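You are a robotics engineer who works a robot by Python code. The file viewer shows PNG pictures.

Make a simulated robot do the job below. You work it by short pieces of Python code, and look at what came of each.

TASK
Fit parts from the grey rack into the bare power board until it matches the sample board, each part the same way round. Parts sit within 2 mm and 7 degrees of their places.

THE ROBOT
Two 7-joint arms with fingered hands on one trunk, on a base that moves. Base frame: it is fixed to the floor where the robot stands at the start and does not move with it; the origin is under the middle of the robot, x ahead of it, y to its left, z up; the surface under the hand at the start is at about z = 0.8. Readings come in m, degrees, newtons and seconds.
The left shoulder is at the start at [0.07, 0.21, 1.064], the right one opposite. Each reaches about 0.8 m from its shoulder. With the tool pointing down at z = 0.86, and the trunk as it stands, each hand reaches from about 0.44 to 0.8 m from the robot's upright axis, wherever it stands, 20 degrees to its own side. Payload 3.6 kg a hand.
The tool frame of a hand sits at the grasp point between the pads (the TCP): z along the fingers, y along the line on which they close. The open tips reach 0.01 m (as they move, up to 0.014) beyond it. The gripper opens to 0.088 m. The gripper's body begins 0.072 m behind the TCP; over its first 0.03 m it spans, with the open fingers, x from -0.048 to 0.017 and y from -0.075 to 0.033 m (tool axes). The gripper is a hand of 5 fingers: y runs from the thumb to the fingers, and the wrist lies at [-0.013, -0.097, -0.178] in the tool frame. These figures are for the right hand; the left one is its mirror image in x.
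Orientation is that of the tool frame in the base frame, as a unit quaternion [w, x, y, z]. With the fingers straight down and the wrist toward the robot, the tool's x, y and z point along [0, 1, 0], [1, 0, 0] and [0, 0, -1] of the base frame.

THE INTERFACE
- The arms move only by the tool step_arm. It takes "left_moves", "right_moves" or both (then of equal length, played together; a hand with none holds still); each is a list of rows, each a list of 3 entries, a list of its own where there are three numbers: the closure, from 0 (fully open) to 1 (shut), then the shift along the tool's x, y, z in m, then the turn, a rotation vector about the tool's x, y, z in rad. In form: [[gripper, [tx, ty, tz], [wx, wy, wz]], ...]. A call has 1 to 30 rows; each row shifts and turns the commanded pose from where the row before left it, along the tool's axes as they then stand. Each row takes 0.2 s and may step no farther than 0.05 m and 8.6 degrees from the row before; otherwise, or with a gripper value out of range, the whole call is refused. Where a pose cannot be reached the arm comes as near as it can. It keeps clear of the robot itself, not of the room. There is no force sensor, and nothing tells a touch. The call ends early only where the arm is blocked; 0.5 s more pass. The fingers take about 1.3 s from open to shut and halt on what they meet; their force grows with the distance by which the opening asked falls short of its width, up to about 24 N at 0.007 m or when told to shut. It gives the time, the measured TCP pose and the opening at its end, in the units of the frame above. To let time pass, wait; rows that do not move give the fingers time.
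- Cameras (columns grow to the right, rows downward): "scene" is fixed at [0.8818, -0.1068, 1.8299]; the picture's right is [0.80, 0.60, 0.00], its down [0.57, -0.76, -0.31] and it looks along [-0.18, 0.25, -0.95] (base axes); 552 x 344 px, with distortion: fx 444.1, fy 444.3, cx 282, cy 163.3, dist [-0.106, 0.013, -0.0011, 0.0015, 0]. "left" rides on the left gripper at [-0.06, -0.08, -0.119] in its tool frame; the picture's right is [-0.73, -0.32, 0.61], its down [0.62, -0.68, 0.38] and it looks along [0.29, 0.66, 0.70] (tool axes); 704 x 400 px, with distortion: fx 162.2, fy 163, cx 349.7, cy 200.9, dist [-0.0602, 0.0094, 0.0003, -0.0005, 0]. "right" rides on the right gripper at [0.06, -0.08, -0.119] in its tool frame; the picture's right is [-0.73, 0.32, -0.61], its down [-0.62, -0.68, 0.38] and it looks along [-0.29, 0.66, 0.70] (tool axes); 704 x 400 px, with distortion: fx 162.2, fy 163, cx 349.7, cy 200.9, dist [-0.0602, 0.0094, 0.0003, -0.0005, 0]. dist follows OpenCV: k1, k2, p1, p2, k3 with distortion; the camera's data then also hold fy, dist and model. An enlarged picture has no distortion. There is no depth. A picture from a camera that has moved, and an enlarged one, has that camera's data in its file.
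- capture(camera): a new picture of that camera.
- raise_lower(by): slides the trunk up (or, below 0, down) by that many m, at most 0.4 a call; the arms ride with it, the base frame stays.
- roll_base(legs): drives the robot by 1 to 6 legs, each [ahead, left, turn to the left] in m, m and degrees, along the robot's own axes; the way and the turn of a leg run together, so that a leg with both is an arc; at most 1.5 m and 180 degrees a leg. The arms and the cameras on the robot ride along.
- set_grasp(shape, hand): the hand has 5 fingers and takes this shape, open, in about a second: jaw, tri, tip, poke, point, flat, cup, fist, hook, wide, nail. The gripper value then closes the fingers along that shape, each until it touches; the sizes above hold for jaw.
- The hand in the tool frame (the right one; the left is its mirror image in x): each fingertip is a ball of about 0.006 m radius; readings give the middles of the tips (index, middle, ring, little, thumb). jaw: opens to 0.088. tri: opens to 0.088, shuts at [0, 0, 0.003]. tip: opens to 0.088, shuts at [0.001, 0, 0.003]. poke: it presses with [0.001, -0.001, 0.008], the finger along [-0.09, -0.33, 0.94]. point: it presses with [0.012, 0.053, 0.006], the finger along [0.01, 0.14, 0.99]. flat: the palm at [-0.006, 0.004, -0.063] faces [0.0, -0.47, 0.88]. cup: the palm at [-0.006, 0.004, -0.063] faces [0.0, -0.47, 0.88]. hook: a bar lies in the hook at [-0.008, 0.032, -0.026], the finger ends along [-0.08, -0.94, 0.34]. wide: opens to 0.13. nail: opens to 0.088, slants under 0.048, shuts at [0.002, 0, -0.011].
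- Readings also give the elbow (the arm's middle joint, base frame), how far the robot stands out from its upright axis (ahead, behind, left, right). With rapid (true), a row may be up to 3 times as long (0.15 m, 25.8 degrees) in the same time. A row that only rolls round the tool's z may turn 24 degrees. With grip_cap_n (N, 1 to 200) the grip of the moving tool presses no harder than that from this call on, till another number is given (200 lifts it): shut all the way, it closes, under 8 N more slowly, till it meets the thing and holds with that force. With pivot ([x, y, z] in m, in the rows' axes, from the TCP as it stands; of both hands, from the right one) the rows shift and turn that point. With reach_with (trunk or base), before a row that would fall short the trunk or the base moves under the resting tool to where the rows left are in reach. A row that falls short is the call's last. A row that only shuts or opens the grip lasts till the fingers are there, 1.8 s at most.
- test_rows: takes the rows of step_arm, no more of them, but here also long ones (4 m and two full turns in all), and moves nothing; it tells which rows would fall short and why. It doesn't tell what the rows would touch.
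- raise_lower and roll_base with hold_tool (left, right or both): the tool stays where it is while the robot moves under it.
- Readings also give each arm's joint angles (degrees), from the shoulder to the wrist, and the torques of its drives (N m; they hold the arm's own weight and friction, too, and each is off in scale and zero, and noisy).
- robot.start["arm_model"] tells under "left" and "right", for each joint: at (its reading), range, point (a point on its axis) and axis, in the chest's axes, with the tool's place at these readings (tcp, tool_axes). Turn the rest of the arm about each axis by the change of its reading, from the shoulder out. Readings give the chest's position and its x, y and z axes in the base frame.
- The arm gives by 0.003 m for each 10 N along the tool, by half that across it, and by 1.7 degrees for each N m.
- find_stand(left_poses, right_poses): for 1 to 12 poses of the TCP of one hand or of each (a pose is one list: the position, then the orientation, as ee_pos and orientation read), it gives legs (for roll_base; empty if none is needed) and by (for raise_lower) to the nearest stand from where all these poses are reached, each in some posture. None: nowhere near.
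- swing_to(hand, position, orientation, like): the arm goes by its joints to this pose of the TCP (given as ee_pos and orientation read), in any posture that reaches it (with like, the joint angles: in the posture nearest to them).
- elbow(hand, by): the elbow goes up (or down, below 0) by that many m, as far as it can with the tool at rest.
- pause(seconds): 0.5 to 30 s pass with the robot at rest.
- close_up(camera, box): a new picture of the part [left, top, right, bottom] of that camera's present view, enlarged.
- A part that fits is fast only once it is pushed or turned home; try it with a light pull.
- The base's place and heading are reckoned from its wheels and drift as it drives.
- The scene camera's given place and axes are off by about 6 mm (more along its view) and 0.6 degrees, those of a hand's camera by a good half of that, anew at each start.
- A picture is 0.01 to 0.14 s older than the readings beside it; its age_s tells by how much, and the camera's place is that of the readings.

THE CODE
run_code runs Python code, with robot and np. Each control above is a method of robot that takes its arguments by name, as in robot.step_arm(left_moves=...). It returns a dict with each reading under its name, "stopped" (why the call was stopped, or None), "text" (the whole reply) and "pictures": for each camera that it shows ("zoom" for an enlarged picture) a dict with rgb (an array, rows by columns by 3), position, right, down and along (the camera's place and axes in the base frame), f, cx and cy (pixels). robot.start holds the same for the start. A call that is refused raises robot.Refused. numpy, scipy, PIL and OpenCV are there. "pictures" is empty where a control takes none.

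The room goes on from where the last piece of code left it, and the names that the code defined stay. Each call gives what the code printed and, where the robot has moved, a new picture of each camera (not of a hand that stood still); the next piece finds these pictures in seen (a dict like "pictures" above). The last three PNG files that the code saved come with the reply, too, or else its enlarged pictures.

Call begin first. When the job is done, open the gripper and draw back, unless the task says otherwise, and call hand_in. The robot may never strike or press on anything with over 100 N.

Request:
begin()

```text
The code runs in /workdir/runs/start0.
time: 0.0
left_ee_pos: [0.4832, 0.2048, 1.0466]
left_orientation: [0.0, 0.707, 0.707, 0.0]
left_finger_gap: 0.088
left_shape: jaw
left_fingertips: [[-0.0056, 0.0485, 0.0021], [0.0085, 0.0495, 0.003], [0.0231, 0.0497, -0.0001], [0.0367, 0.0479, -0.0164], [-0.0003, -0.0497, 0.0016]]
left_joint angles: [125.3, 58.3, -99.4, 119.2, 83.8, -80.9, 61.5]
left_joint torques: [9.42, -3.36, 5.43, -2.22, -0.44, 0.22, -0.03]
left_elbow: [0.2253, 0.4549, 1.1673]
right_ee_pos: [0.4881, -0.2303, 1.0619]
right_orientation: [-0.001, 0.707, 0.707, -0.001]
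right_finger_gap: 0.0875
right_shape: jaw
right_fingertips: [[0.0045, 0.049, 0.0028], [-0.009, 0.0503, 0.0028], [-0.023, 0.0503, 0.0003], [-0.0361, 0.0483, -0.016], [0.0007, -0.0503, 0.0007]]
right_joint angles: [128.2, 60.8, -100.9, 116.3, 86.1, -80.9, 55.8]
right_joint torques: [8.58, -4.35, 5.59, -2.42, -0.59, 0.25, 0.04]
right_elbow: [0.2125, -0.4653, 1.1652]
trunk travel left (down, up): [-0.6, 0.34]
robot x, y, heading: [-0.0003, 0.0015, -0.1]
stands out: [0.551, 0.267, 0.523, 0.533]
chest position: [0.0021, -0.0007, 1.0646]
chest axes: [[1.0, 0.0, -0.0024], [0.0, 1.0, 0.0001], [0.0024, -0.0001, 1.0]]
at 0 s; pictures: scene, right, left
```

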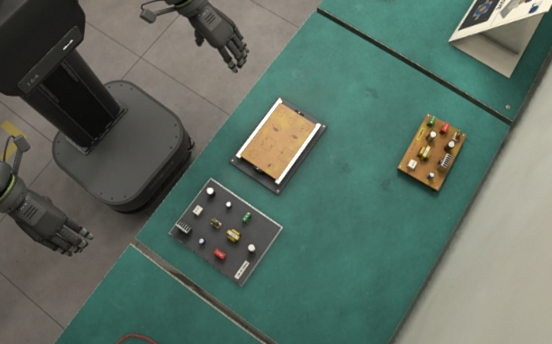

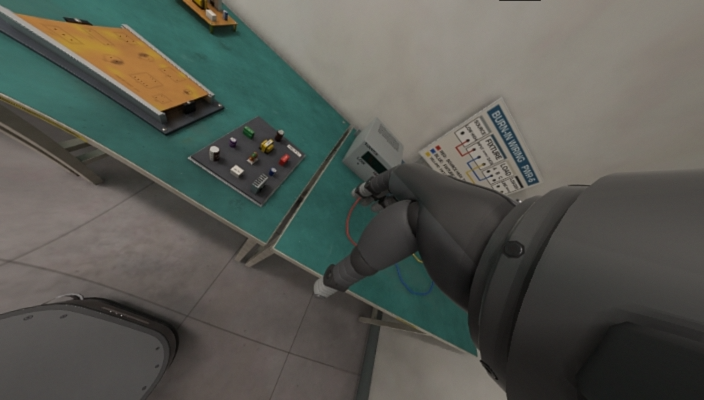

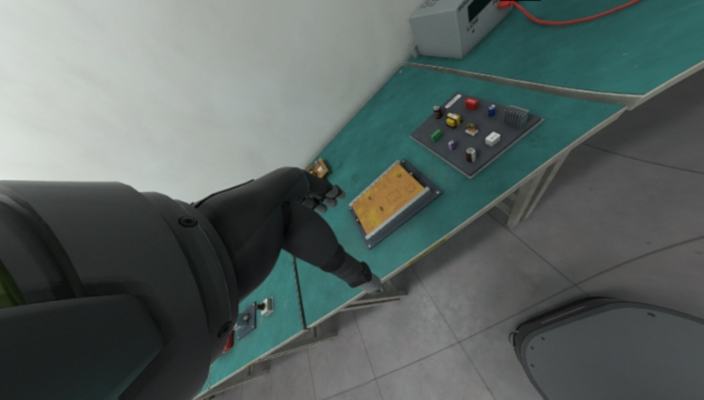

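```python
import cv2, numpy as np
from PIL import Image
def save(p,name):
    Image.fromarray(p['rgb']).save(name)
for nm,box in [('rack',[165,172,290,292]),('board',[222,90,334,200]),('sample',[385,105,477,197])]:
    r=robot.close_up(camera='scene',box=box)
    p=r['pictures']['zoom']
    print({k:(v if k!='rgb' else v.shape) for k,v in p.items()})
    globals()['z_'+nm]=p
    save(p,nm+'.png')
print(r['text'])
print(robot.start.keys()); print(robot.start['arm_model'])
print({k:(v if k!='rgb' else v.shape) for k,v in robot.start['pictures']['right'].items()})
```

```text
{'position': array([ 0.8818, -0.1068,  1.8299]), 'right': array([0.8016, 0.5979, 0.    ]), 'down': array([ 0.5686, -0.7623, -0.3092]), 'along': array([-0.1848,  0.2478, -0.951 ]), 'f': 1257.3, 'cx': 433.3, 'cy': -24.7, 'age_s': 0.098, 'rgb': (347, 552, 3)}
{'position': array([ 0.8818, -0.1068,  1.8299]), 'right': array([0.8016, 0.5979, 0.    ]), 'down': array([ 0.5686, -0.7623, -0.3092]), 'along': array([-0.1848,  0.2478, -0.951 ]), 'f': 1393.4, 'cx': 288.7, 'cy': 230.9, 'age_s': 0.098, 'rgb': (347, 552, 3)}
{'position': array([ 0.8818, -0.1068,  1.8299]), 'right': array([0.8016, 0.5979, 0.    ]), 'down': array([ 0.5686, -0.7623, -0.3092]), 'along': array([-0.1848,  0.2478, -0.951 ]), 'f': 1639.3, 'cx': -282.4, 'cy': 219.2, 'age_s': 0.098, 'rgb': (347, 552, 3)}
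3.69 times; it has an f, cx and cy of its own
dict_keys(['stopped', 'text', 'time', 'left_ee_pos', 'left_orientation', 'left_finger_gap', 'left_shape', 'left_fingertips', 'left_joint angles', 'left_joint torques', 'left_elbow', 'right_ee_pos', 'right_orientation', 'right_finger_gap', 'right_shape', 'right_fingertips', 'right_joint angles', 'right_joint torques', 'right_elbow', 'trunk travel left (down, up)', 'robot x, y, heading', 'stands out', 'chest position', 'chest axes', 'pictures', 'arm_model'])
{'left': {'at': [125.25, 58.29, -99.41, 119.17, 83.76, -80.92, 61.46], 'range': [[-66.0, 170.0], [-23.0, 147.0], [-147.0, 147.0], [2.0, 144.0], [-164.0, 164.0], [-81.0, 81.0], [-172.0, 172.0]], 'point': [[0.0675, 0.1424, 0.0003], [0.0675, 0.2104, 0.0003], [0.1069, 0.2887, 0.0283], [0.2216, 0.4563, 0.1039], [0.2874, 0.3897, 0.1316], [0.3808, 0.2179, 0.1632], [0.414, 0.2179, 0.1194]], 'axis': [[0.0, -1.0, 0.0001], [-0.5791, 0.0001, 0.8152], [-0.4285, -0.8507, -0.3044], [0.4579, 0.0859, -0.8848], [-0.4712, 0.8674, -0.1597], [-0.6996, -0.4778, -0.5313], [-0.6048, 0.0, 0.7964]], 'slides': [False, False, False, False, False, False, False], 'tcp': [0.4783, 0.2053, -0.0143], 'tool_axes': [[-0.0001, 1.0, -0.0001], [1.0, 0.0001, 0.0037], [0.0037, -0.0001, -1.0]]}, 'right': {'at': [128.22, 60.81, -100.91, 116.27, 86.07, -80.92, 55.77], 'range': [[-66.0, 170.0], [-23.0, 147.0], [-147.0, 147.0], [2.0, 144.0], [-164.0, 164.0], [-81.0, 81.0], [-172.0, 172.0]], 'point': [[0.0675, -0.1423, 0.0003], [0.0675, -0.2102, 0.0003], [0.1026, -0.2905, 0.0282], [0.2078, -0.4641, 0.1044], [0.2781, -0.4046, 0.1368], [0.3848, -0.2431, 0.1784], [0.4181, -0.2431, 0.1345]], 'axis': [[0.0, -1.0, 0.0001], [0.6206, -0.0001, -0.7841], [0.3824, -0.873, 0.3028], [-0.4798, 0.0924, 0.8725], [0.5388, 0.8159, 0.2099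], [0.6579, -0.5631, 0.5001], [0.6047, -0.0009, -0.7965]], 'slides': [False, False, False, False, False, False, False], 'tcp': [0.4823, -0.2306, 0.0009], 'tool_axes': [[0.0011, 1.0, -0.0003], [1.0, -0.0011, 0.0036], [0.0036, -0.0003, -1.0]]}}
{'position': array([ 0.4091, -0.1712,  1.1826]), 'right': array([ 0.3236, -0.7265,  0.6061]), 'down': array([-0.6833, -0.6225, -0.3815]), 'along': array([ 0.6545, -0.2907, -0.6979]), 'f': 162.2, 'cx': 349.7, 'cy': 200.9, 'fy': 163.0, 'dist': array([-0.0602,  0.0094,  0.0003, -0.0005,  0.    ]), 'model': 'radial', 'age_s': 0.106, 'rgb': (400, 704, 3)}
at 0 s; pictures: rack.png, board.png, sample.png
```

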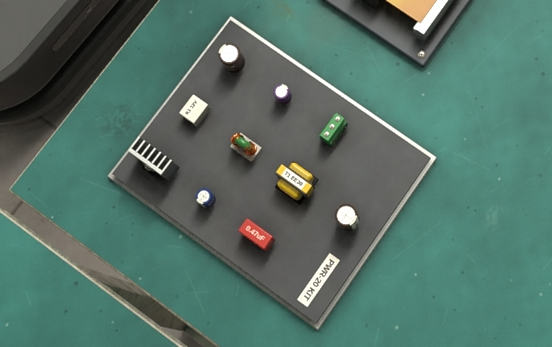

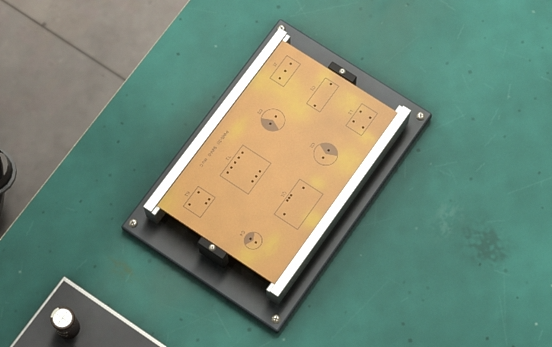

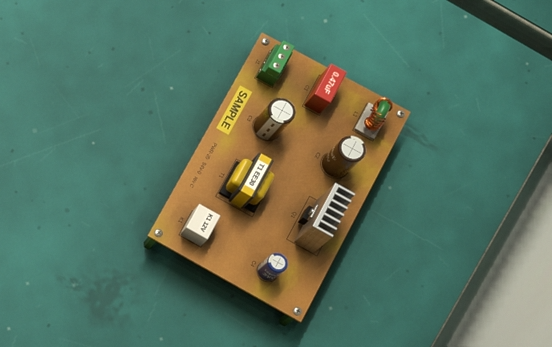

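```python
def zoom(cam,box,name=None,up=1):
    r=robot.close_up(camera=cam,box=[int(b) for b in box])
    p=r['pictures']['zoom']
    if name:
        im=Image.fromarray(p['rgb'])
        if up!=1: im=im.resize((int(im.width*up),int(im.height*up)),Image.LANCZOS)
        im.save(name)
    return p
zs1=zoom('scene',[393,108,480,162],'s1.png',2)
zs2=zoom('scene',[390,140,477,194],'s2.png',2)
print(zs1['f'],zs2['f'])
```

```text
2707.4 2715.5
at 0 s; pictures: s1.png, s2.png
```

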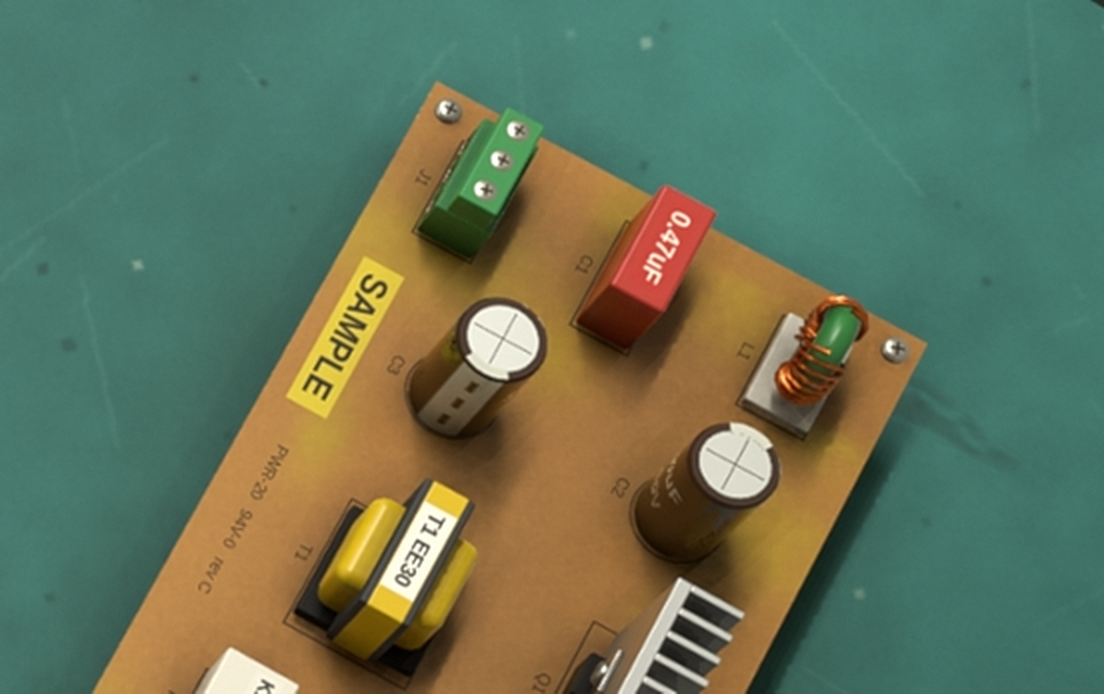

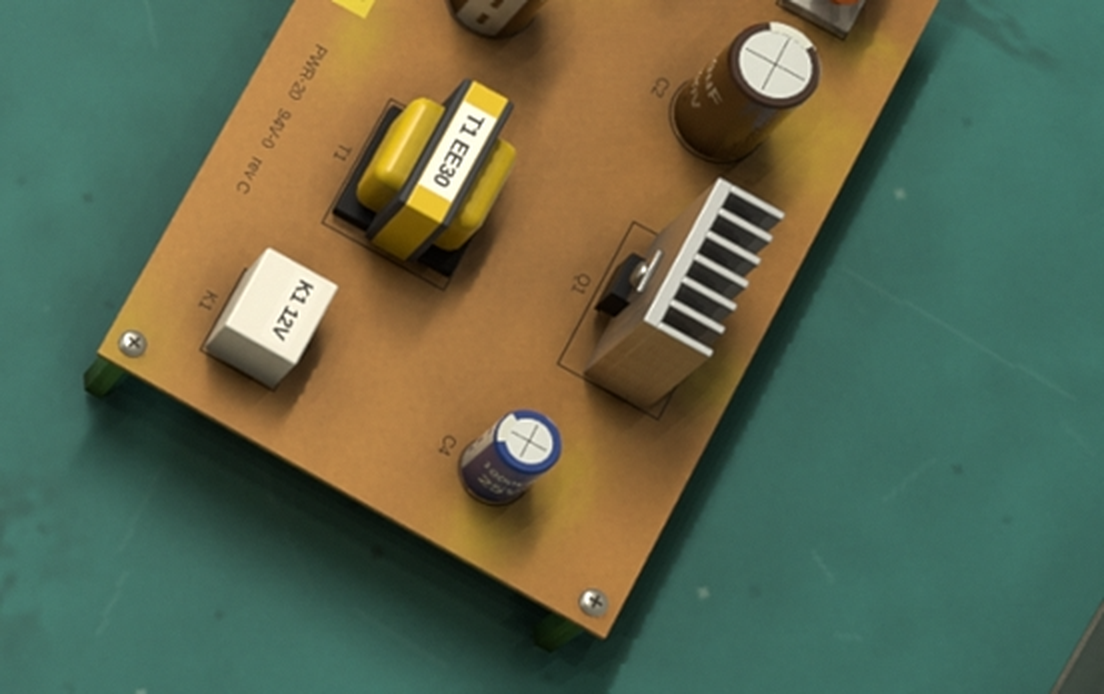

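```python
zr1=zoom('scene',[170,180,257,234],'r1.png',2)
zr2=zoom('scene',[190,215,277,269],'r2.png',2)
zr3=zoom('scene',[165,205,252,259],'r3.png',2)
```

```text
at 0 s; pictures: r1.png, r2.png, r3.png
```

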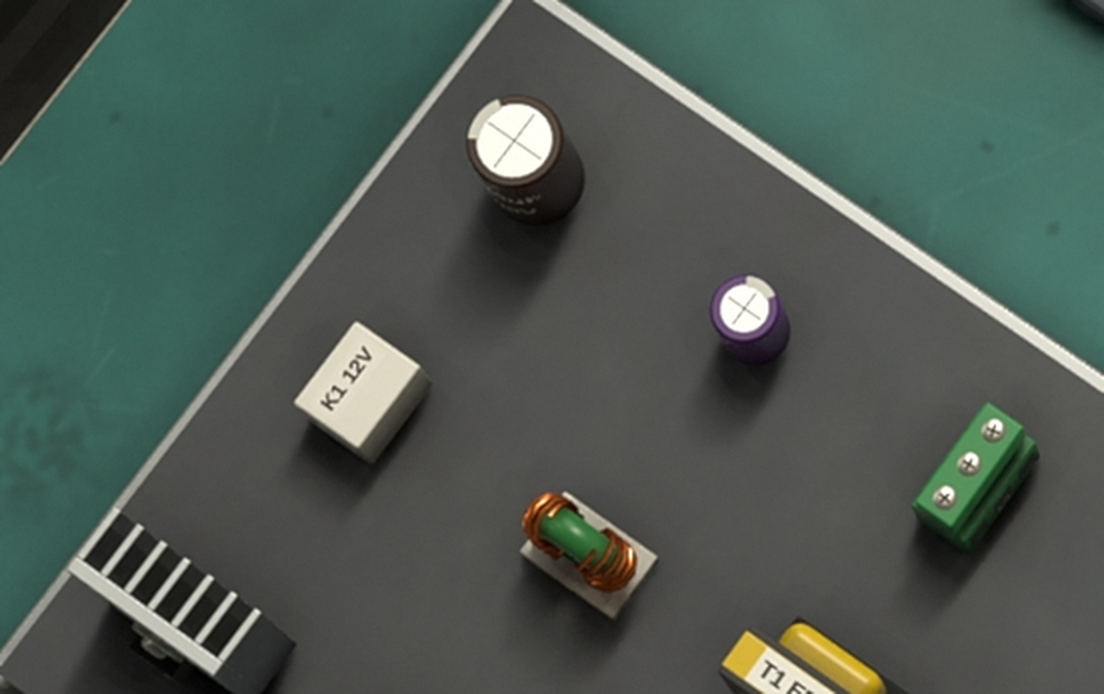

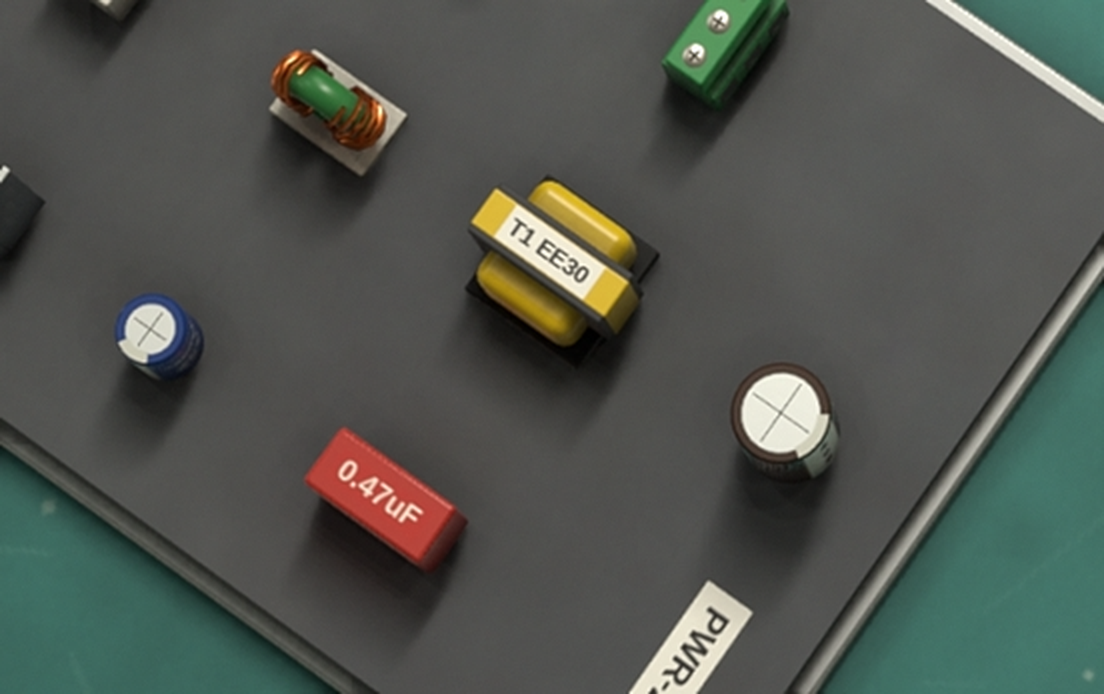

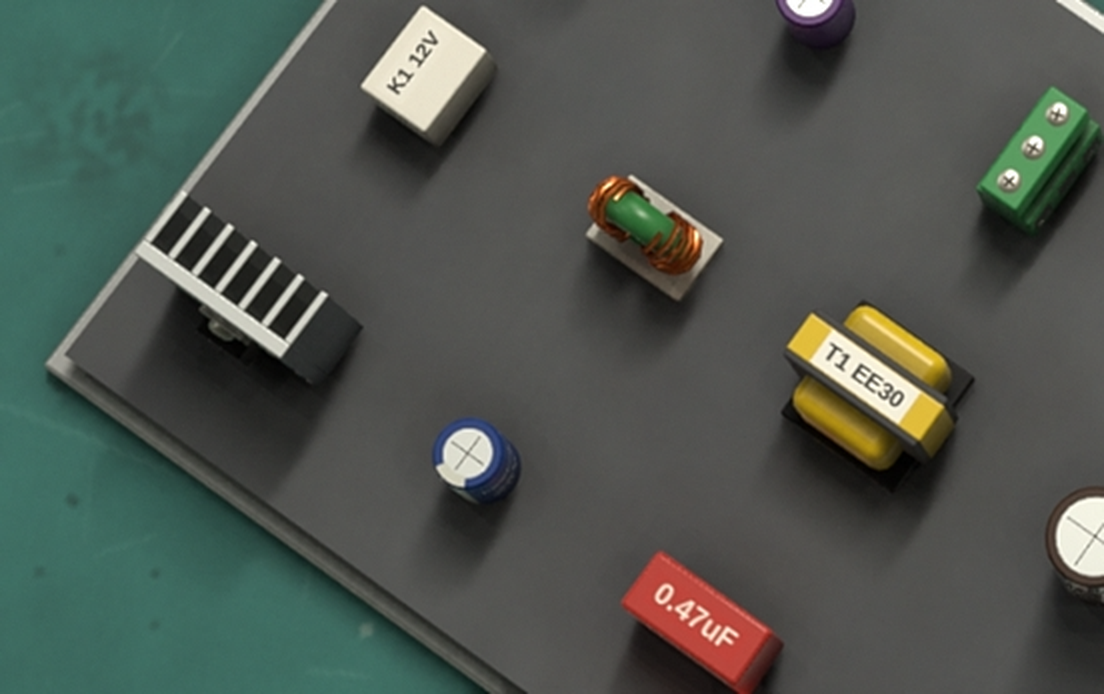

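```python
zb1=zoom('scene',[240,98,327,152],'b1.png',2)
zb2=zoom('scene',[230,133,317,187],'b2.png',2)
```

```text
at 0 s; pictures: b1.png, b2.png
```

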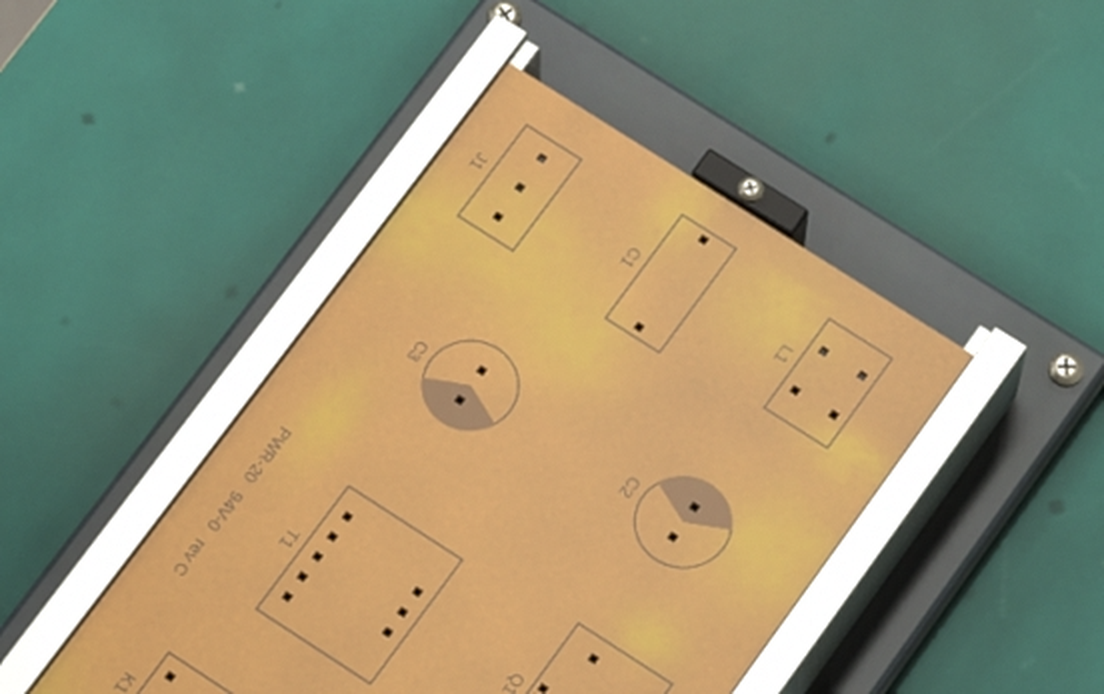

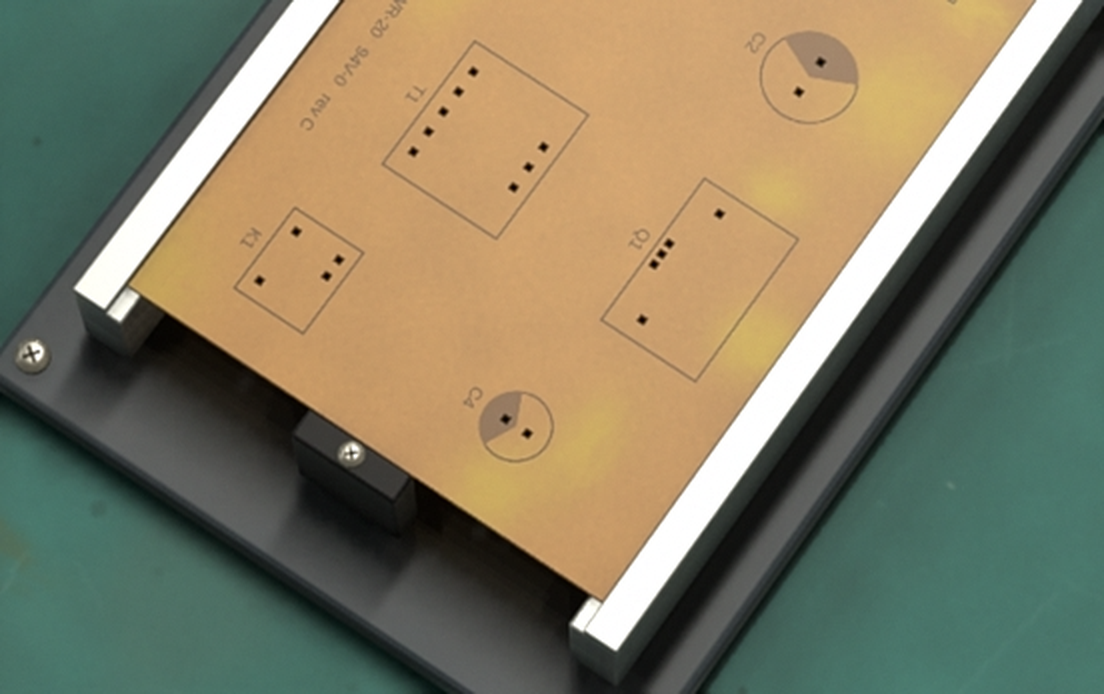

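```python
from scipy.spatial.transform import Rotation as Rot
import pickle, time
def Rc(p): return np.array([p['right'],p['down'],p['along']],float)
def proj(p,X):
    X=np.atleast_2d(np.asarray(X,float))
    c=(X-p['position'])@Rc(p).T
    x=c[:,0]/c[:,2]; y=c[:,1]/c[:,2]
    if p.get('dist') is not None:
        k1,k2,p1,p2,k3=p['dist']; r2=x*x+y*y
        d=1+k1*r2+k2*r2**2+k3*r2**3
        x,y=x*d+2*p1*x*y+p2*(r2+2*x*x), y*d+p1*(r2+2*y*y)+2*p2*x*y
    return np.stack([p['f']*x+p['cx'],p.get('fy',p['f'])*y+p['cy']],1)
def ray(p,uv):
    uv=np.atleast_2d(np.asarray(uv,float))
    if p.get('dist') is not None:
        K=np.array([[p['f'],0,p['cx']],[0,p.get('fy',p['f']),p['cy']],[0,0,1]])
        n=cv2.undistortPointsIter(uv.reshape(-1,1,2),K,np.array(p['dist']),None,None,(3,100,1e-10)).reshape(-1,2)
    else:
        n=np.stack([(uv[:,0]-p['cx'])/p['f'],(uv[:,1]-p['cy'])/p['f']],1)
    d=np.c_[n,np.ones(len(n))]@Rc(p)
    return d/np.linalg.norm(d,axis=1,keepdims=True)
def onz(p,uv,z):
    d=ray(p,uv); t=(z-p['position'][2])/d[:,2]
    return p['position']+d*t[:,None]
def tri(obs):
    A=np.zeros((3,3));b=np.zeros(3)
    for p,uv in obs:
        d=ray(p,uv)[0]; M=np.eye(3)-np.outer(d,d); A+=M;b+=M@p['position']
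    X=np.linalg.solve(A,b)
    return X,[np.round(proj(p,X)[0]-uv,1) for p,uv in obs]
S0=robot.start['pictures']
print('board corners', onz(z_board,[[288,42],[398,108],[277,283],[160,207]],0.83))
print('rack', onz(z_rack,[[231,17],[436,157],[317,329],[108,177]],0.81))
print('sample', onz(z_sample,[[262,33],[410,112],[301,321],[148,234]],0.82))
for sh in ['tri','tip','nail','jaw']:
    r=robot.set_grasp(shape=sh,hand='right'); print(sh,r['right_fingertips'],r['right_finger_gap'])
    for g in [0.6,0.8]:
        r=robot.step_arm(right_moves=[[g,[0,0,0],[0,0,0]]]); print('   ',g,r['right_fingertips'],r['right_finger_gap'])
        if g==0.8:
            p=zoom('right',[250,150,450,320],'sh_%s.png'%sh,1) if sh!='jaw' else None
print(r['text'])
```

```text
board corners [[0.59331105 0.27909215 0.83      ]
 [0.69553773 0.28498178 0.83      ]
 [0.70492447 0.11578882 0.83      ]
 [0.59781363 0.11063782 0.83      ]]
rack [[ 0.56888798  0.02722133  0.81      ]
 [ 0.7784391   0.035498    0.81      ]
 [ 0.78453364 -0.1283712   0.81      ]
 [ 0.57501483 -0.13654748  0.81      ]]
sample [[0.90034806 0.4808542  0.82      ]
 [1.00830408 0.49015592 0.82      ]
 [1.02314229 0.32335339 0.82      ]
 [0.91440595 0.31450406 0.82      ]]
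tri [[0.0067, 0.0491, 0.002], [-0.0067, 0.0493, 0.0033], [-0.0214, -0.0056, -0.042], [-0.0318, -0.0074, -0.0463], [0.0007, -0.0503, 0.0007]] 0.0866
    0.6 [[0.0069, 0.0229, 0.0029], [-0.0061, 0.0222, 0.0025], [-0.0211, -0.0064, -0.0459], [-0.0315, -0.0064, -0.0521], [0.0001, -0.0234, 0.0014]] 0.0354
    0.8 [[0.0067, 0.0144, 0.0036], [-0.0076, 0.0142, 0.0031], [-0.0211, -0.0064, -0.0459], [-0.0315, -0.0064, -0.0521], [-0.0003, -0.0145, 0.0022]] 0.0168
tip [[0.0011, 0.0463, 0.0032], [-0.0079, -0.0037, -0.0362], [-0.0211, -0.0064, -0.0459], [-0.0315, -0.0064, -0.0521], [0.0002, -0.0488, 0.0026]] 0.0836
    0.6 [[0.0002, 0.0232, 0.0027], [-0.0068, -0.0025, -0.0404], [-0.0211, -0.0064, -0.0459], [-0.0315, -0.0064, -0.0521], [0.0, -0.0239, 0.002]] 0.0352
    0.8 [[0.0003, 0.015, 0.0029], [-0.0068, -0.0025, -0.0404], [-0.0211, -0.0064, -0.0459], [-0.0315, -0.0064, -0.0521], [-0.0003, -0.0149, 0.0017]] 0.0184
nail [[0.0001, 0.0491, 0.0011], [-0.0068, -0.0025, -0.0404], [-0.0211, -0.0064, -0.0459], [-0.0315, -0.0064, -0.0521], [-0.0002, -0.0493, 0.0026]] 0.0861
    0.6 [[0.0004, 0.0241, -0.0109], [-0.0064, -0.0024, -0.0387], [-0.0211, -0.0064, -0.0459], [-0.0315, -0.0064, -0.0521], [0.0011, -0.0237, -0.0113]] 0.0343
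    0.8 [[0.0017, 0.0152, -0.0119], [-0.0064, -0.0024, -0.0387], [-0.0211, -0.0064, -0.0459], [-0.0315, -0.0064, -0.0521], [0.0021, -0.0156, -0.0127]] 0.0181
jaw [[0.0045, 0.048, 0.0021], [-0.0095, 0.0435, 0.004], [-0.0239, 0.0462, 0.0008], [-0.0372, 0.0384, -0.0112], [0.0001, -0.0489, 0.0005]] 0.0772
    0.6 [[0.0042, 0.0228, 0.0039], [-0.0094, 0.0244, 0.0039], [-0.0229, 0.0248, 0.0005], [-0.036, 0.0263, -0.01], [-0.0001, -0.0237, 0.0019]] 0.0345
    0.8 [[0.0048, 0.0135, 0.0026], [-0.0086, 0.0144, 0.0038], [-0.0229, 0.0152, -0.0007], [-0.0362, 0.0169, -0.0093], [0.0005, -0.0132, 0.0023]] 0.0178
time: 18.1
left_ee_pos: [0.4829, 0.205, 1.047]
left_orientation: [0.0, 0.707, 0.707, 0.0]
left_finger_gap: 0.088
left_shape: jaw
left_fingertips: [[-0.0056, 0.0485, 0.0021], [0.0085, 0.0495, 0.003], [0.0231, 0.0497, -0.0001], [0.0367, 0.0479, -0.0164], [-0.0003, -0.0497, 0.0016]]
left_joint angles: [125.3, 58.3, -99.4, 119.1, 83.9, -81.0, 61.4]
left_joint torques: [9.37, -3.51, 5.47, -2.21, -0.44, 0.26, -0.04]
left_elbow: [0.2253, 0.4549, 1.1673]
right_ee_pos: [0.4855, -0.2314, 1.0641]
right_orientation: [-0.001, 0.707, 0.707, -0.001]
right_finger_gap: 0.0178
right_shape: jaw
right_fingertips: [[0.0048, 0.0135, 0.0026], [-0.0086, 0.0144, 0.0038], [-0.0229, 0.0152, -0.0007], [-0.0362, 0.0169, -0.0093], [0.0005, -0.0132, 0.0023]]
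right_joint angles: [128.3, 60.9, -100.8, 116.4, 86.2, -81.1, 55.8]
right_joint torques: [8.74, -4.22, 5.98, -2.39, -0.56, 0.3, 0.01]
right_elbow: [0.2077, -0.4613, 1.1681]
right joints allow a turn about the tool's z of: [60.0, -90.0]
trunk travel left (down, up): [-0.6, 0.34]
robot x, y, heading: [-0.0003, 0.0015, -0.1]
stands out: [0.547, 0.267, 0.523, 0.533]
chest position: [0.0021, -0.0007, 1.0646]
chest axes: [[1.0, 0.0, -0.0024], [0.0, 1.0, 0.0001], [0.0024, -0.0001, 1.0]]
at 18 s; pictures: scene, right, sh_tri.png, sh_tip.png, sh_nail.png
```

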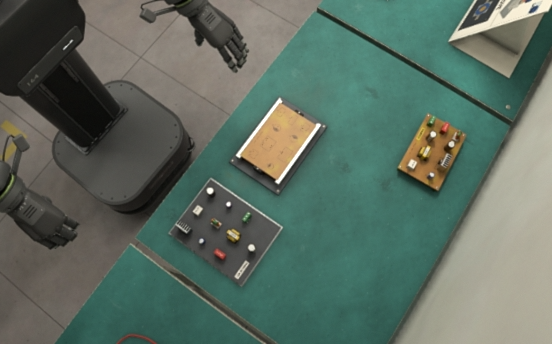

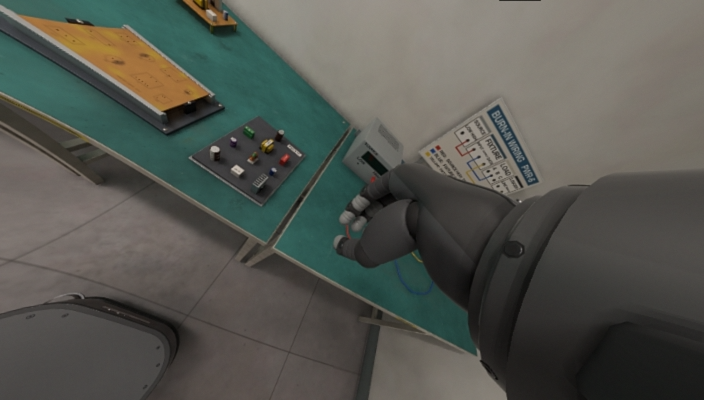

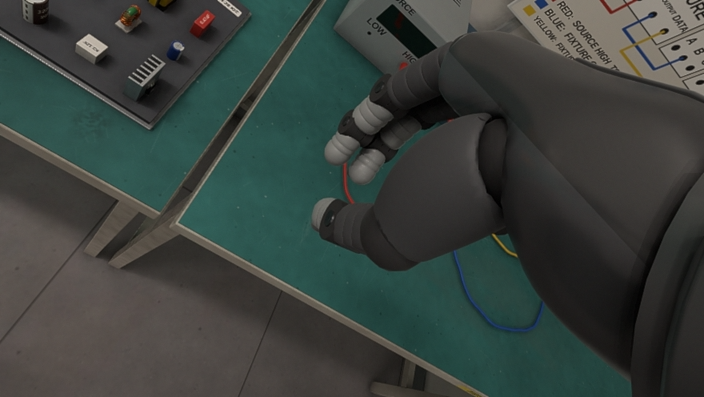

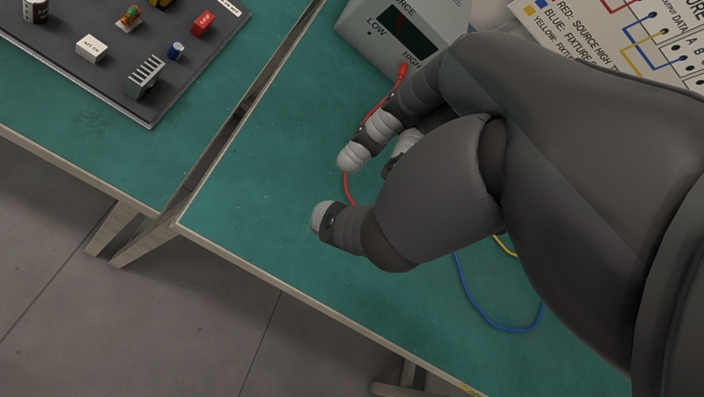

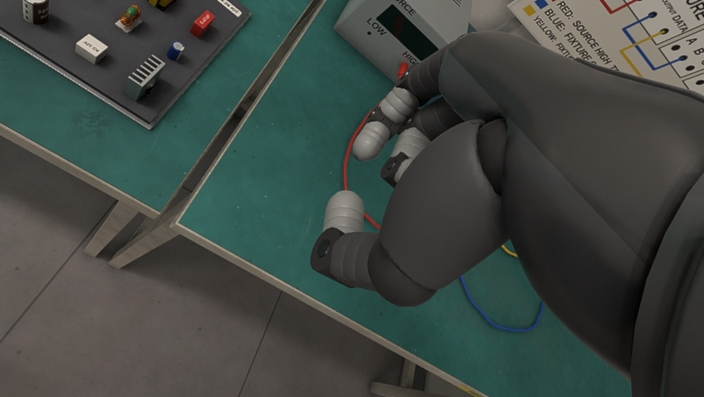

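```python
from scipy.optimize import least_squares
AM=robot.start['arm_model']
R0=np.array([[0,1,0],[1,0,0],[0,0,-1.]]).T
def Rz(d): return Rot.from_euler('z',d,degrees=True).as_matrix()
def Ryaw(d): return Rz(d)@R0
def q2R(q): return Rot.from_quat([q[1],q[2],q[3],q[0]]).as_matrix()
def R2q(R):
    q=Rot.from_matrix(R).as_quat(); return [float(q[3]),float(q[0]),float(q[1]),float(q[2])]
def rod(a,t):
    a=a/np.linalg.norm(a);K=np.array([[0,-a[2],a[1]],[a[2],0,-a[0]],[-a[1],a[0],0]])
    return np.eye(3)+np.sin(t)*K+(1-np.cos(t))*K@K
def fk(h,q,full=False):
    m=AM[h];R=np.eye(3);t=np.zeros(3);pts=[];axs=[]
    for i in range(7):
        a=np.array(m['axis'][i]);p=np.array(m['point'][i])
        pts.append(R@p+t);axs.append(R@a)
        Ri=rod(a,np.radians(q[i]-m['at'][i]))
        t=R@(p-Ri@p)+t;R=R@Ri
    P=R@np.array(m['tcp'])+t;RR=R@np.array(m['tool_axes']).T
    return (P,RR,np.array(pts),np.array(axs)) if full else (P,RR)
def ik(h,P,R,q0,marg=4,it=80):
    rg=np.array(AM[h]['range']);lo=rg[:,0]+marg;hi=rg[:,1]-marg;q=np.clip(np.array(q0,float),lo,hi)
    mid=rg.mean(1);half=(rg[:,1]-rg[:,0])/2
    for k in range(it):
        p,r,pts,axs=fk(h,q,True)
        e=np.r_[P-p,0.3*Rot.from_matrix(R@r.T).as_rotvec()]
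        J=np.r_[np.cross(axs,p-pts).T,0.3*axs.T]
        if np.linalg.norm(e)<3e-4 and k>15: break
        W=np.ones(7)
        for _ in range(3):
            Jw=J*W; Ji=Jw.T@np.linalg.inv(Jw@Jw.T+1e-4*np.eye(6))
            g=-0.08*((q-mid)/half)**5*W
            dq=Ji@e+(np.eye(7)-Ji@Jw)@g
            dq=np.degrees(dq); s=np.abs(dq).max()
            if s>15:dq*=15/s
            bad=((q+dq<lo)|(q+dq>hi))&(W>0)&((q<=lo+1e-6)|(q>=hi-1e-6))
            if not bad.any():break
            W[bad]=0
        q=np.clip(q+dq,lo,hi)
    return q,np.linalg.norm(e)
t0=time.time()
for zc in [1.064,1.2,1.3,1.4]:
  for (x,y) in [(0.45,-0.2),(0.55,-0.2),(0.45,0.05),(0.55,0.05),(0.65,-0.05)]:
    ok=[]
    for sgn in [1,-1]:
        q=AM['right']['at']
        for yaw in range(30,30+sgn*200,sgn*15):
            q,e=ik('right',np.array([x,y,0.86-zc]),Ryaw(yaw),q,it=40)
            if e<2e-3: ok.append(yaw)
    print(zc,(x,y),(min(ok),max(ok),len(set(ok))) if ok else None)
print(time.time()-t0)
```

```text
1.064 (0.45, -0.2) (-60, 135, 14)
1.064 (0.55, -0.2) (-75, 105, 13)
1.064 (0.45, 0.05) (-60, 150, 15)
1.064 (0.55, 0.05) (-45, 120, 12)
1.064 (0.65, -0.05) (-60, 90, 11)
1.2 (0.45, -0.2) (-75, 165, 17)
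1.2 (0.55, -0.2) (-90, 120, 15)
1.2 (0.45, 0.05) (-45, 165, 15)
1.2 (0.55, 0.05) (-45, 120, 12)
1.2 (0.65, -0.05) (-60, 75, 10)
1.3 (0.45, -0.2) (-75, 225, 21)
1.3 (0.55, -0.2) (-105, 105, 15)
1.3 (0.45, 0.05) (-45, 150, 14)
1.3 (0.55, 0.05) (-45, 90, 10)
1.3 (0.65, -0.05) (-30, 45, 6)
1.4 (0.45, -0.2) (-90, 225, 19)
1.4 (0.55, -0.2) (-90, 75, 12)
1.4 (0.45, 0.05) (-30, 120, 11)
1.4 (0.55, 0.05) (-15, 60, 6)
1.4 (0.65, -0.05) None
24.57000184059143
at 18 s; pictures: none, as the robot has not moved
```

```python
ST={'r':r}
def upd(r):
    ST['r']=r
    if r.get('stopped'): print('STOPPED:',r['stopped'])
    return r
def pose(h):
    r=ST['r']; return np.array(r[h+'_ee_pos']),q2R(r[h+'_orientation'])
def yaw_of(R):
    M=R@R0.T; return np.degrees(np.arctan2(M[1,0],M[0,0]))
def show(h='right'):
    P,R=pose(h);r=ST['r']
    print(h,'P',np.round(P,4),'yaw %.2f'%yaw_of(R),'z',np.round(R[:,2],3),'gap',r[h+'_finger_gap'],'q',r[h+'_joint angles'],'t',r['time'])
G={'right':0.8,'left':0.0}
r=upd(robot.raise_lower(by=0.13))
r=upd(robot.roll_base(legs=[[0.14,0.15,0]]))
print(r['text'])
```

```text
time: 22.9
left_ee_pos: [0.6239, 0.3525, 1.1775]
left_orientation: [-0.001, 0.708, 0.706, 0.0]
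left_finger_gap: 0.088
left_shape: jaw
left_fingertips: [[-0.0056, 0.0485, 0.0021], [0.0085, 0.0495, 0.003], [0.0231, 0.0497, -0.0001], [0.0367, 0.0479, -0.0164], [-0.0003, -0.0497, 0.0016]]
left_joint angles: [125.1, 58.3, -99.3, 119.1, 83.8, -81.0, 61.4]
left_joint torques: [9.21, -3.67, 5.55, -2.03, -0.41, 0.2, -0.02]
left_elbow: [0.3654, 0.6017, 1.2977]
right_ee_pos: [0.6246, -0.0846, 1.1944]
right_orientation: [0.0, 0.709, 0.706, -0.001]
right_finger_gap: 0.0179
right_shape: jaw
right_fingertips: [[0.0053, 0.0157, 0.0028], [-0.0086, 0.0144, 0.0038], [-0.0229, 0.0152, -0.0007], [-0.0362, 0.0169, -0.0093], [0.0, -0.0148, 0.002]]
right_joint angles: [128.4, 60.8, -101.0, 116.4, 86.3, -81.0, 55.8]
right_joint torques: [8.52, -4.93, 6.06, -2.29, -0.52, 0.23, 0.05]
right_elbow: [0.3457, -0.3152, 1.299]
trunk travel left (down, up): [-0.73, 0.21]
robot x, y, heading: [0.1384, 0.148, -0.4]
stands out: [0.548, 0.267, 0.523, 0.533]
chest position: [0.1411, 0.1486, 1.1937]
chest axes: [[1.0, -0.0043, -0.0027], [0.0043, 1.0, -0.0001], [0.0027, 0.0001, 1.0]]
at 23 s; pictures: scene, right, left
```

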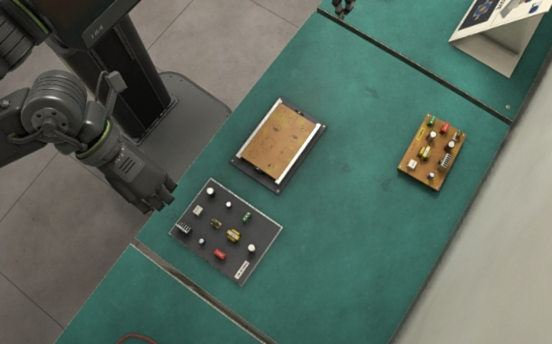

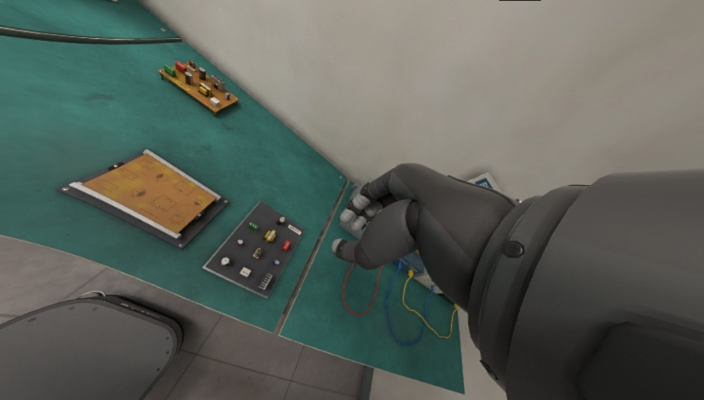

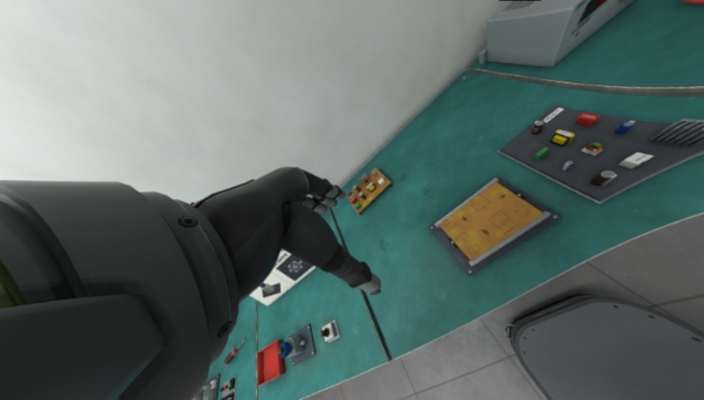

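```python
def mkrows(P0,Ra,P1,Rb,g,step=0.03,rstep=7.0):
    rv=Rot.from_matrix(Ra.T@Rb).as_rotvec()
    n=max(1,int(np.ceil(np.linalg.norm(P1-P0)/step-1e-9)),int(np.ceil(np.degrees(np.linalg.norm(rv))/rstep-1e-9)))
    rows=[];R=Ra.copy();dR=Rot.from_rotvec(rv/n).as_matrix()
    for i in range(n):
        rows.append([float(g),[float(v) for v in R.T@(P1-P0)/n],[float(v) for v in rv/n]]);R=R@dR
    return rows
def run(h,rows,**kw):
    for i in range(0,len(rows),30):
        r=upd(robot.step_arm(**{h+'_moves':rows[i:i+30]},**kw))
        if r.get('stopped'): break
    return r
def goto(h,P,R=None,step=0.03,rstep=7.0,test=False,**kw):
    P0,Ra=pose(h)
    if R is None:R=Ra
    elif np.isscalar(R):R=Ryaw(R)
    rows=mkrows(P0,Ra,np.array(P,float),R,G[h],step,rstep)
    if test:
        t=robot.test_rows(**{h+'_moves':mkrows(P0,Ra,np.array(P,float),R,G[h],0.1,25)}); print(t['text']); return t
    r=run(h,rows,**kw)
    P1,R1=pose(h)
    ST['err']=(P1-P,np.degrees(Rot.from_matrix(R1@R.T).as_rotvec()))
    return r
def perr(): print('   err mm',np.round(ST['err'][0]*1e3,2),'deg',np.round(ST['err'][1],2))
CAMT={'right':(np.array([0.06,-0.08,-0.119]),),'left':(np.array([-0.06,-0.08,-0.119]),)}
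for h in ['right','left']:
    p=robot.start['pictures'][h];P=np.array(robot.start[h+'_ee_pos']);R=q2R(robot.start[h+'_orientation'])
    print(h,R.T@(p['position']-P),'\n',np.round(Rc(p)@R,4))
    CAMT[h]=(R.T@(p['position']-P),Rc(p)@R)
def camnow(cam):
    p=dict(S0[cam]);p.pop('rgb')
    if cam!='scene':
        P,R=pose(cam);t,M=CAMT[cam];p['position']=P+R@t;p['right'],p['down'],p['along']=M@R.T
    return p
def virt(p,X,half,W=900,H=700,up=(0,0,1)):
    X=np.array(X,float);a=X-p['position'];d=np.linalg.norm(a);a/=d
    up=np.array(up,float);rt=np.cross(a,up);rt/=np.linalg.norm(rt);dn=np.cross(a,rt)
    v={'position':np.array(p['position']),'right':rt,'down':dn,'along':a,'f':W/2/half*d,'cx':(W-1)/2,'cy':(H-1)/2}
    uu,vv=np.meshgrid(np.arange(W),np.arange(H))
    D=np.stack([(uu.ravel()-v['cx'])/v['f'],(vv.ravel()-v['cy'])/v['f'],np.ones(W*H)],1)@Rc(v)
    m=proj(p,p['position']+D).astype(np.float32)
    v['rgb']=cv2.remap(p['rgb'],m[:,0].reshape(H,W),m[:,1].reshape(H,W),cv2.INTER_CUBIC)
    return v
def grab(cam,X,half):
    c=camnow(cam);X=np.array(X,float);a=X-c['position'];a/=np.linalg.norm(a)
    e1=np.cross(a,c['down']);e1/=np.linalg.norm(e1);e2=np.cross(a,e1)
    th=np.linspace(0,2*np.pi,12)
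    uv=proj(c,X+half*(np.outer(np.cos(th),e1)+np.outer(np.sin(th),e2)))
    Wd,Hd=(552,344) if cam=='scene' else (704,400)
    b=[max(0,uv[:,0].min()),max(0,uv[:,1].min()),min(Wd,uv[:,0].max()),min(Hd,uv[:,1].max())]
    return zoom(cam,b)
def gam(im,g=0.75): return (255*(im/255.)**g).astype(np.uint8)
def look(cam,X,half,name=None,W=900,H=700,up=(0,0,1),g=0.8):
    p=grab(cam,X,half*H/W*1.05);v=virt(p,X,half,W,H,up);v['src']=p
    if name: Image.fromarray(gam(v['rgb'],g)).save(name)
    return v
upd(robot.set_grasp(shape='tri',hand='left')); G['left']=0.8
goto('left',[0.85,0.40,0.96],-10,test=True)
goto('left',[0.85,0.40,0.96],-10);perr();show('left')
```

```text
right [ 0.0591     -0.07934113 -0.12047604] 
 [[-0.7265  0.3219 -0.607 ]
 [-0.6225 -0.6822  0.3834]
 [-0.2907  0.6565  0.696 ]]
left [-0.0597 -0.0787 -0.1209] 
 [[-0.7259 -0.3229  0.6072]
 [ 0.6231 -0.6826  0.3818]
 [ 0.2912  0.6555  0.6967]]
every row is in reach
left fingertips at the last pose, as now bent (base frame): [[0.896, 0.383, 0.958], [0.899, 0.397, 0.957], [0.847, 0.421, 1.004], [0.846, 0.431, 1.007], [0.8, 0.408, 0.959]]
   err mm [ 1.4 -4.2  0.8] deg [-0.16  0.01 -0.23]
left P [0.8514 0.3958 0.9608] yaw -10.23 z [-0.    -0.003 -1.   ] gap 0.016 q [92.0, 34.4, -106.3, 57.6, 88.9, -42.1, 17.7] t 26.7
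at 27 s; pictures: scene, left
```

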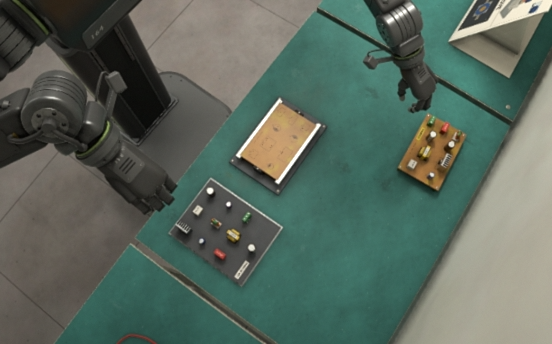

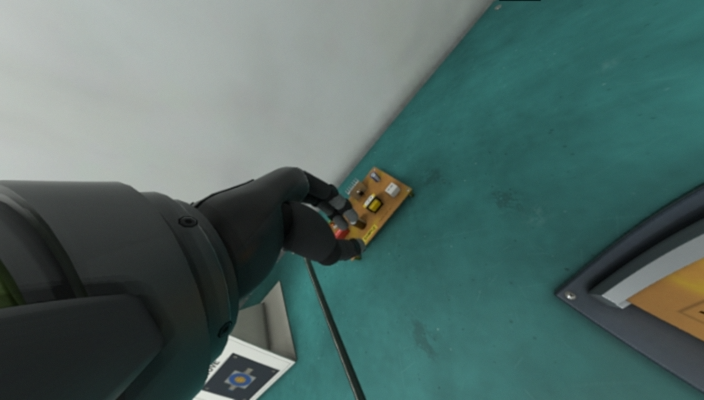

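```python
def camtool(h,p):
    P,R=pose(h); return R.T@(p['position']-P), Rc(p)@R
print(camtool('left',seen['left']))
goto('left',[0.86,0.49,0.92],0);perr();show('left')
vs1=look('left',[0.96,0.40,0.83],0.11,'a.png',W=1100,H=750)
print(camtool('left',vs1['src']),vs1['src']['f'])
```

```text
(array([-0.05978055, -0.07937702, -0.11945202]), array([[-0.72556971, -0.32355939,  0.60726572],
       [ 0.62352941, -0.68235661,  0.38157212],
       [ 0.29098084,  0.65552643,  0.69694804]]))
   err mm [-0.2  0.7 -0.1] deg [ 0.   -0.16  0.08]
left P [0.8598 0.4907 0.9199] yaw 0.08 z [ 0.003  0.    -1.   ] gap 0.016 q [85.4, 35.7, -104.6, 43.7, 92.8, -38.5, 11.8] t 28.9
(array([-0.05838753, -0.07944844, -0.11832494]), array([[-0.72664718, -0.32174455,  0.60699435],
       [ 0.62286326, -0.68160932,  0.38427349],
       [ 0.29016993,  0.65724717,  0.69556014]])) 605.4
at 29 s; pictures: scene, left, a.png
```

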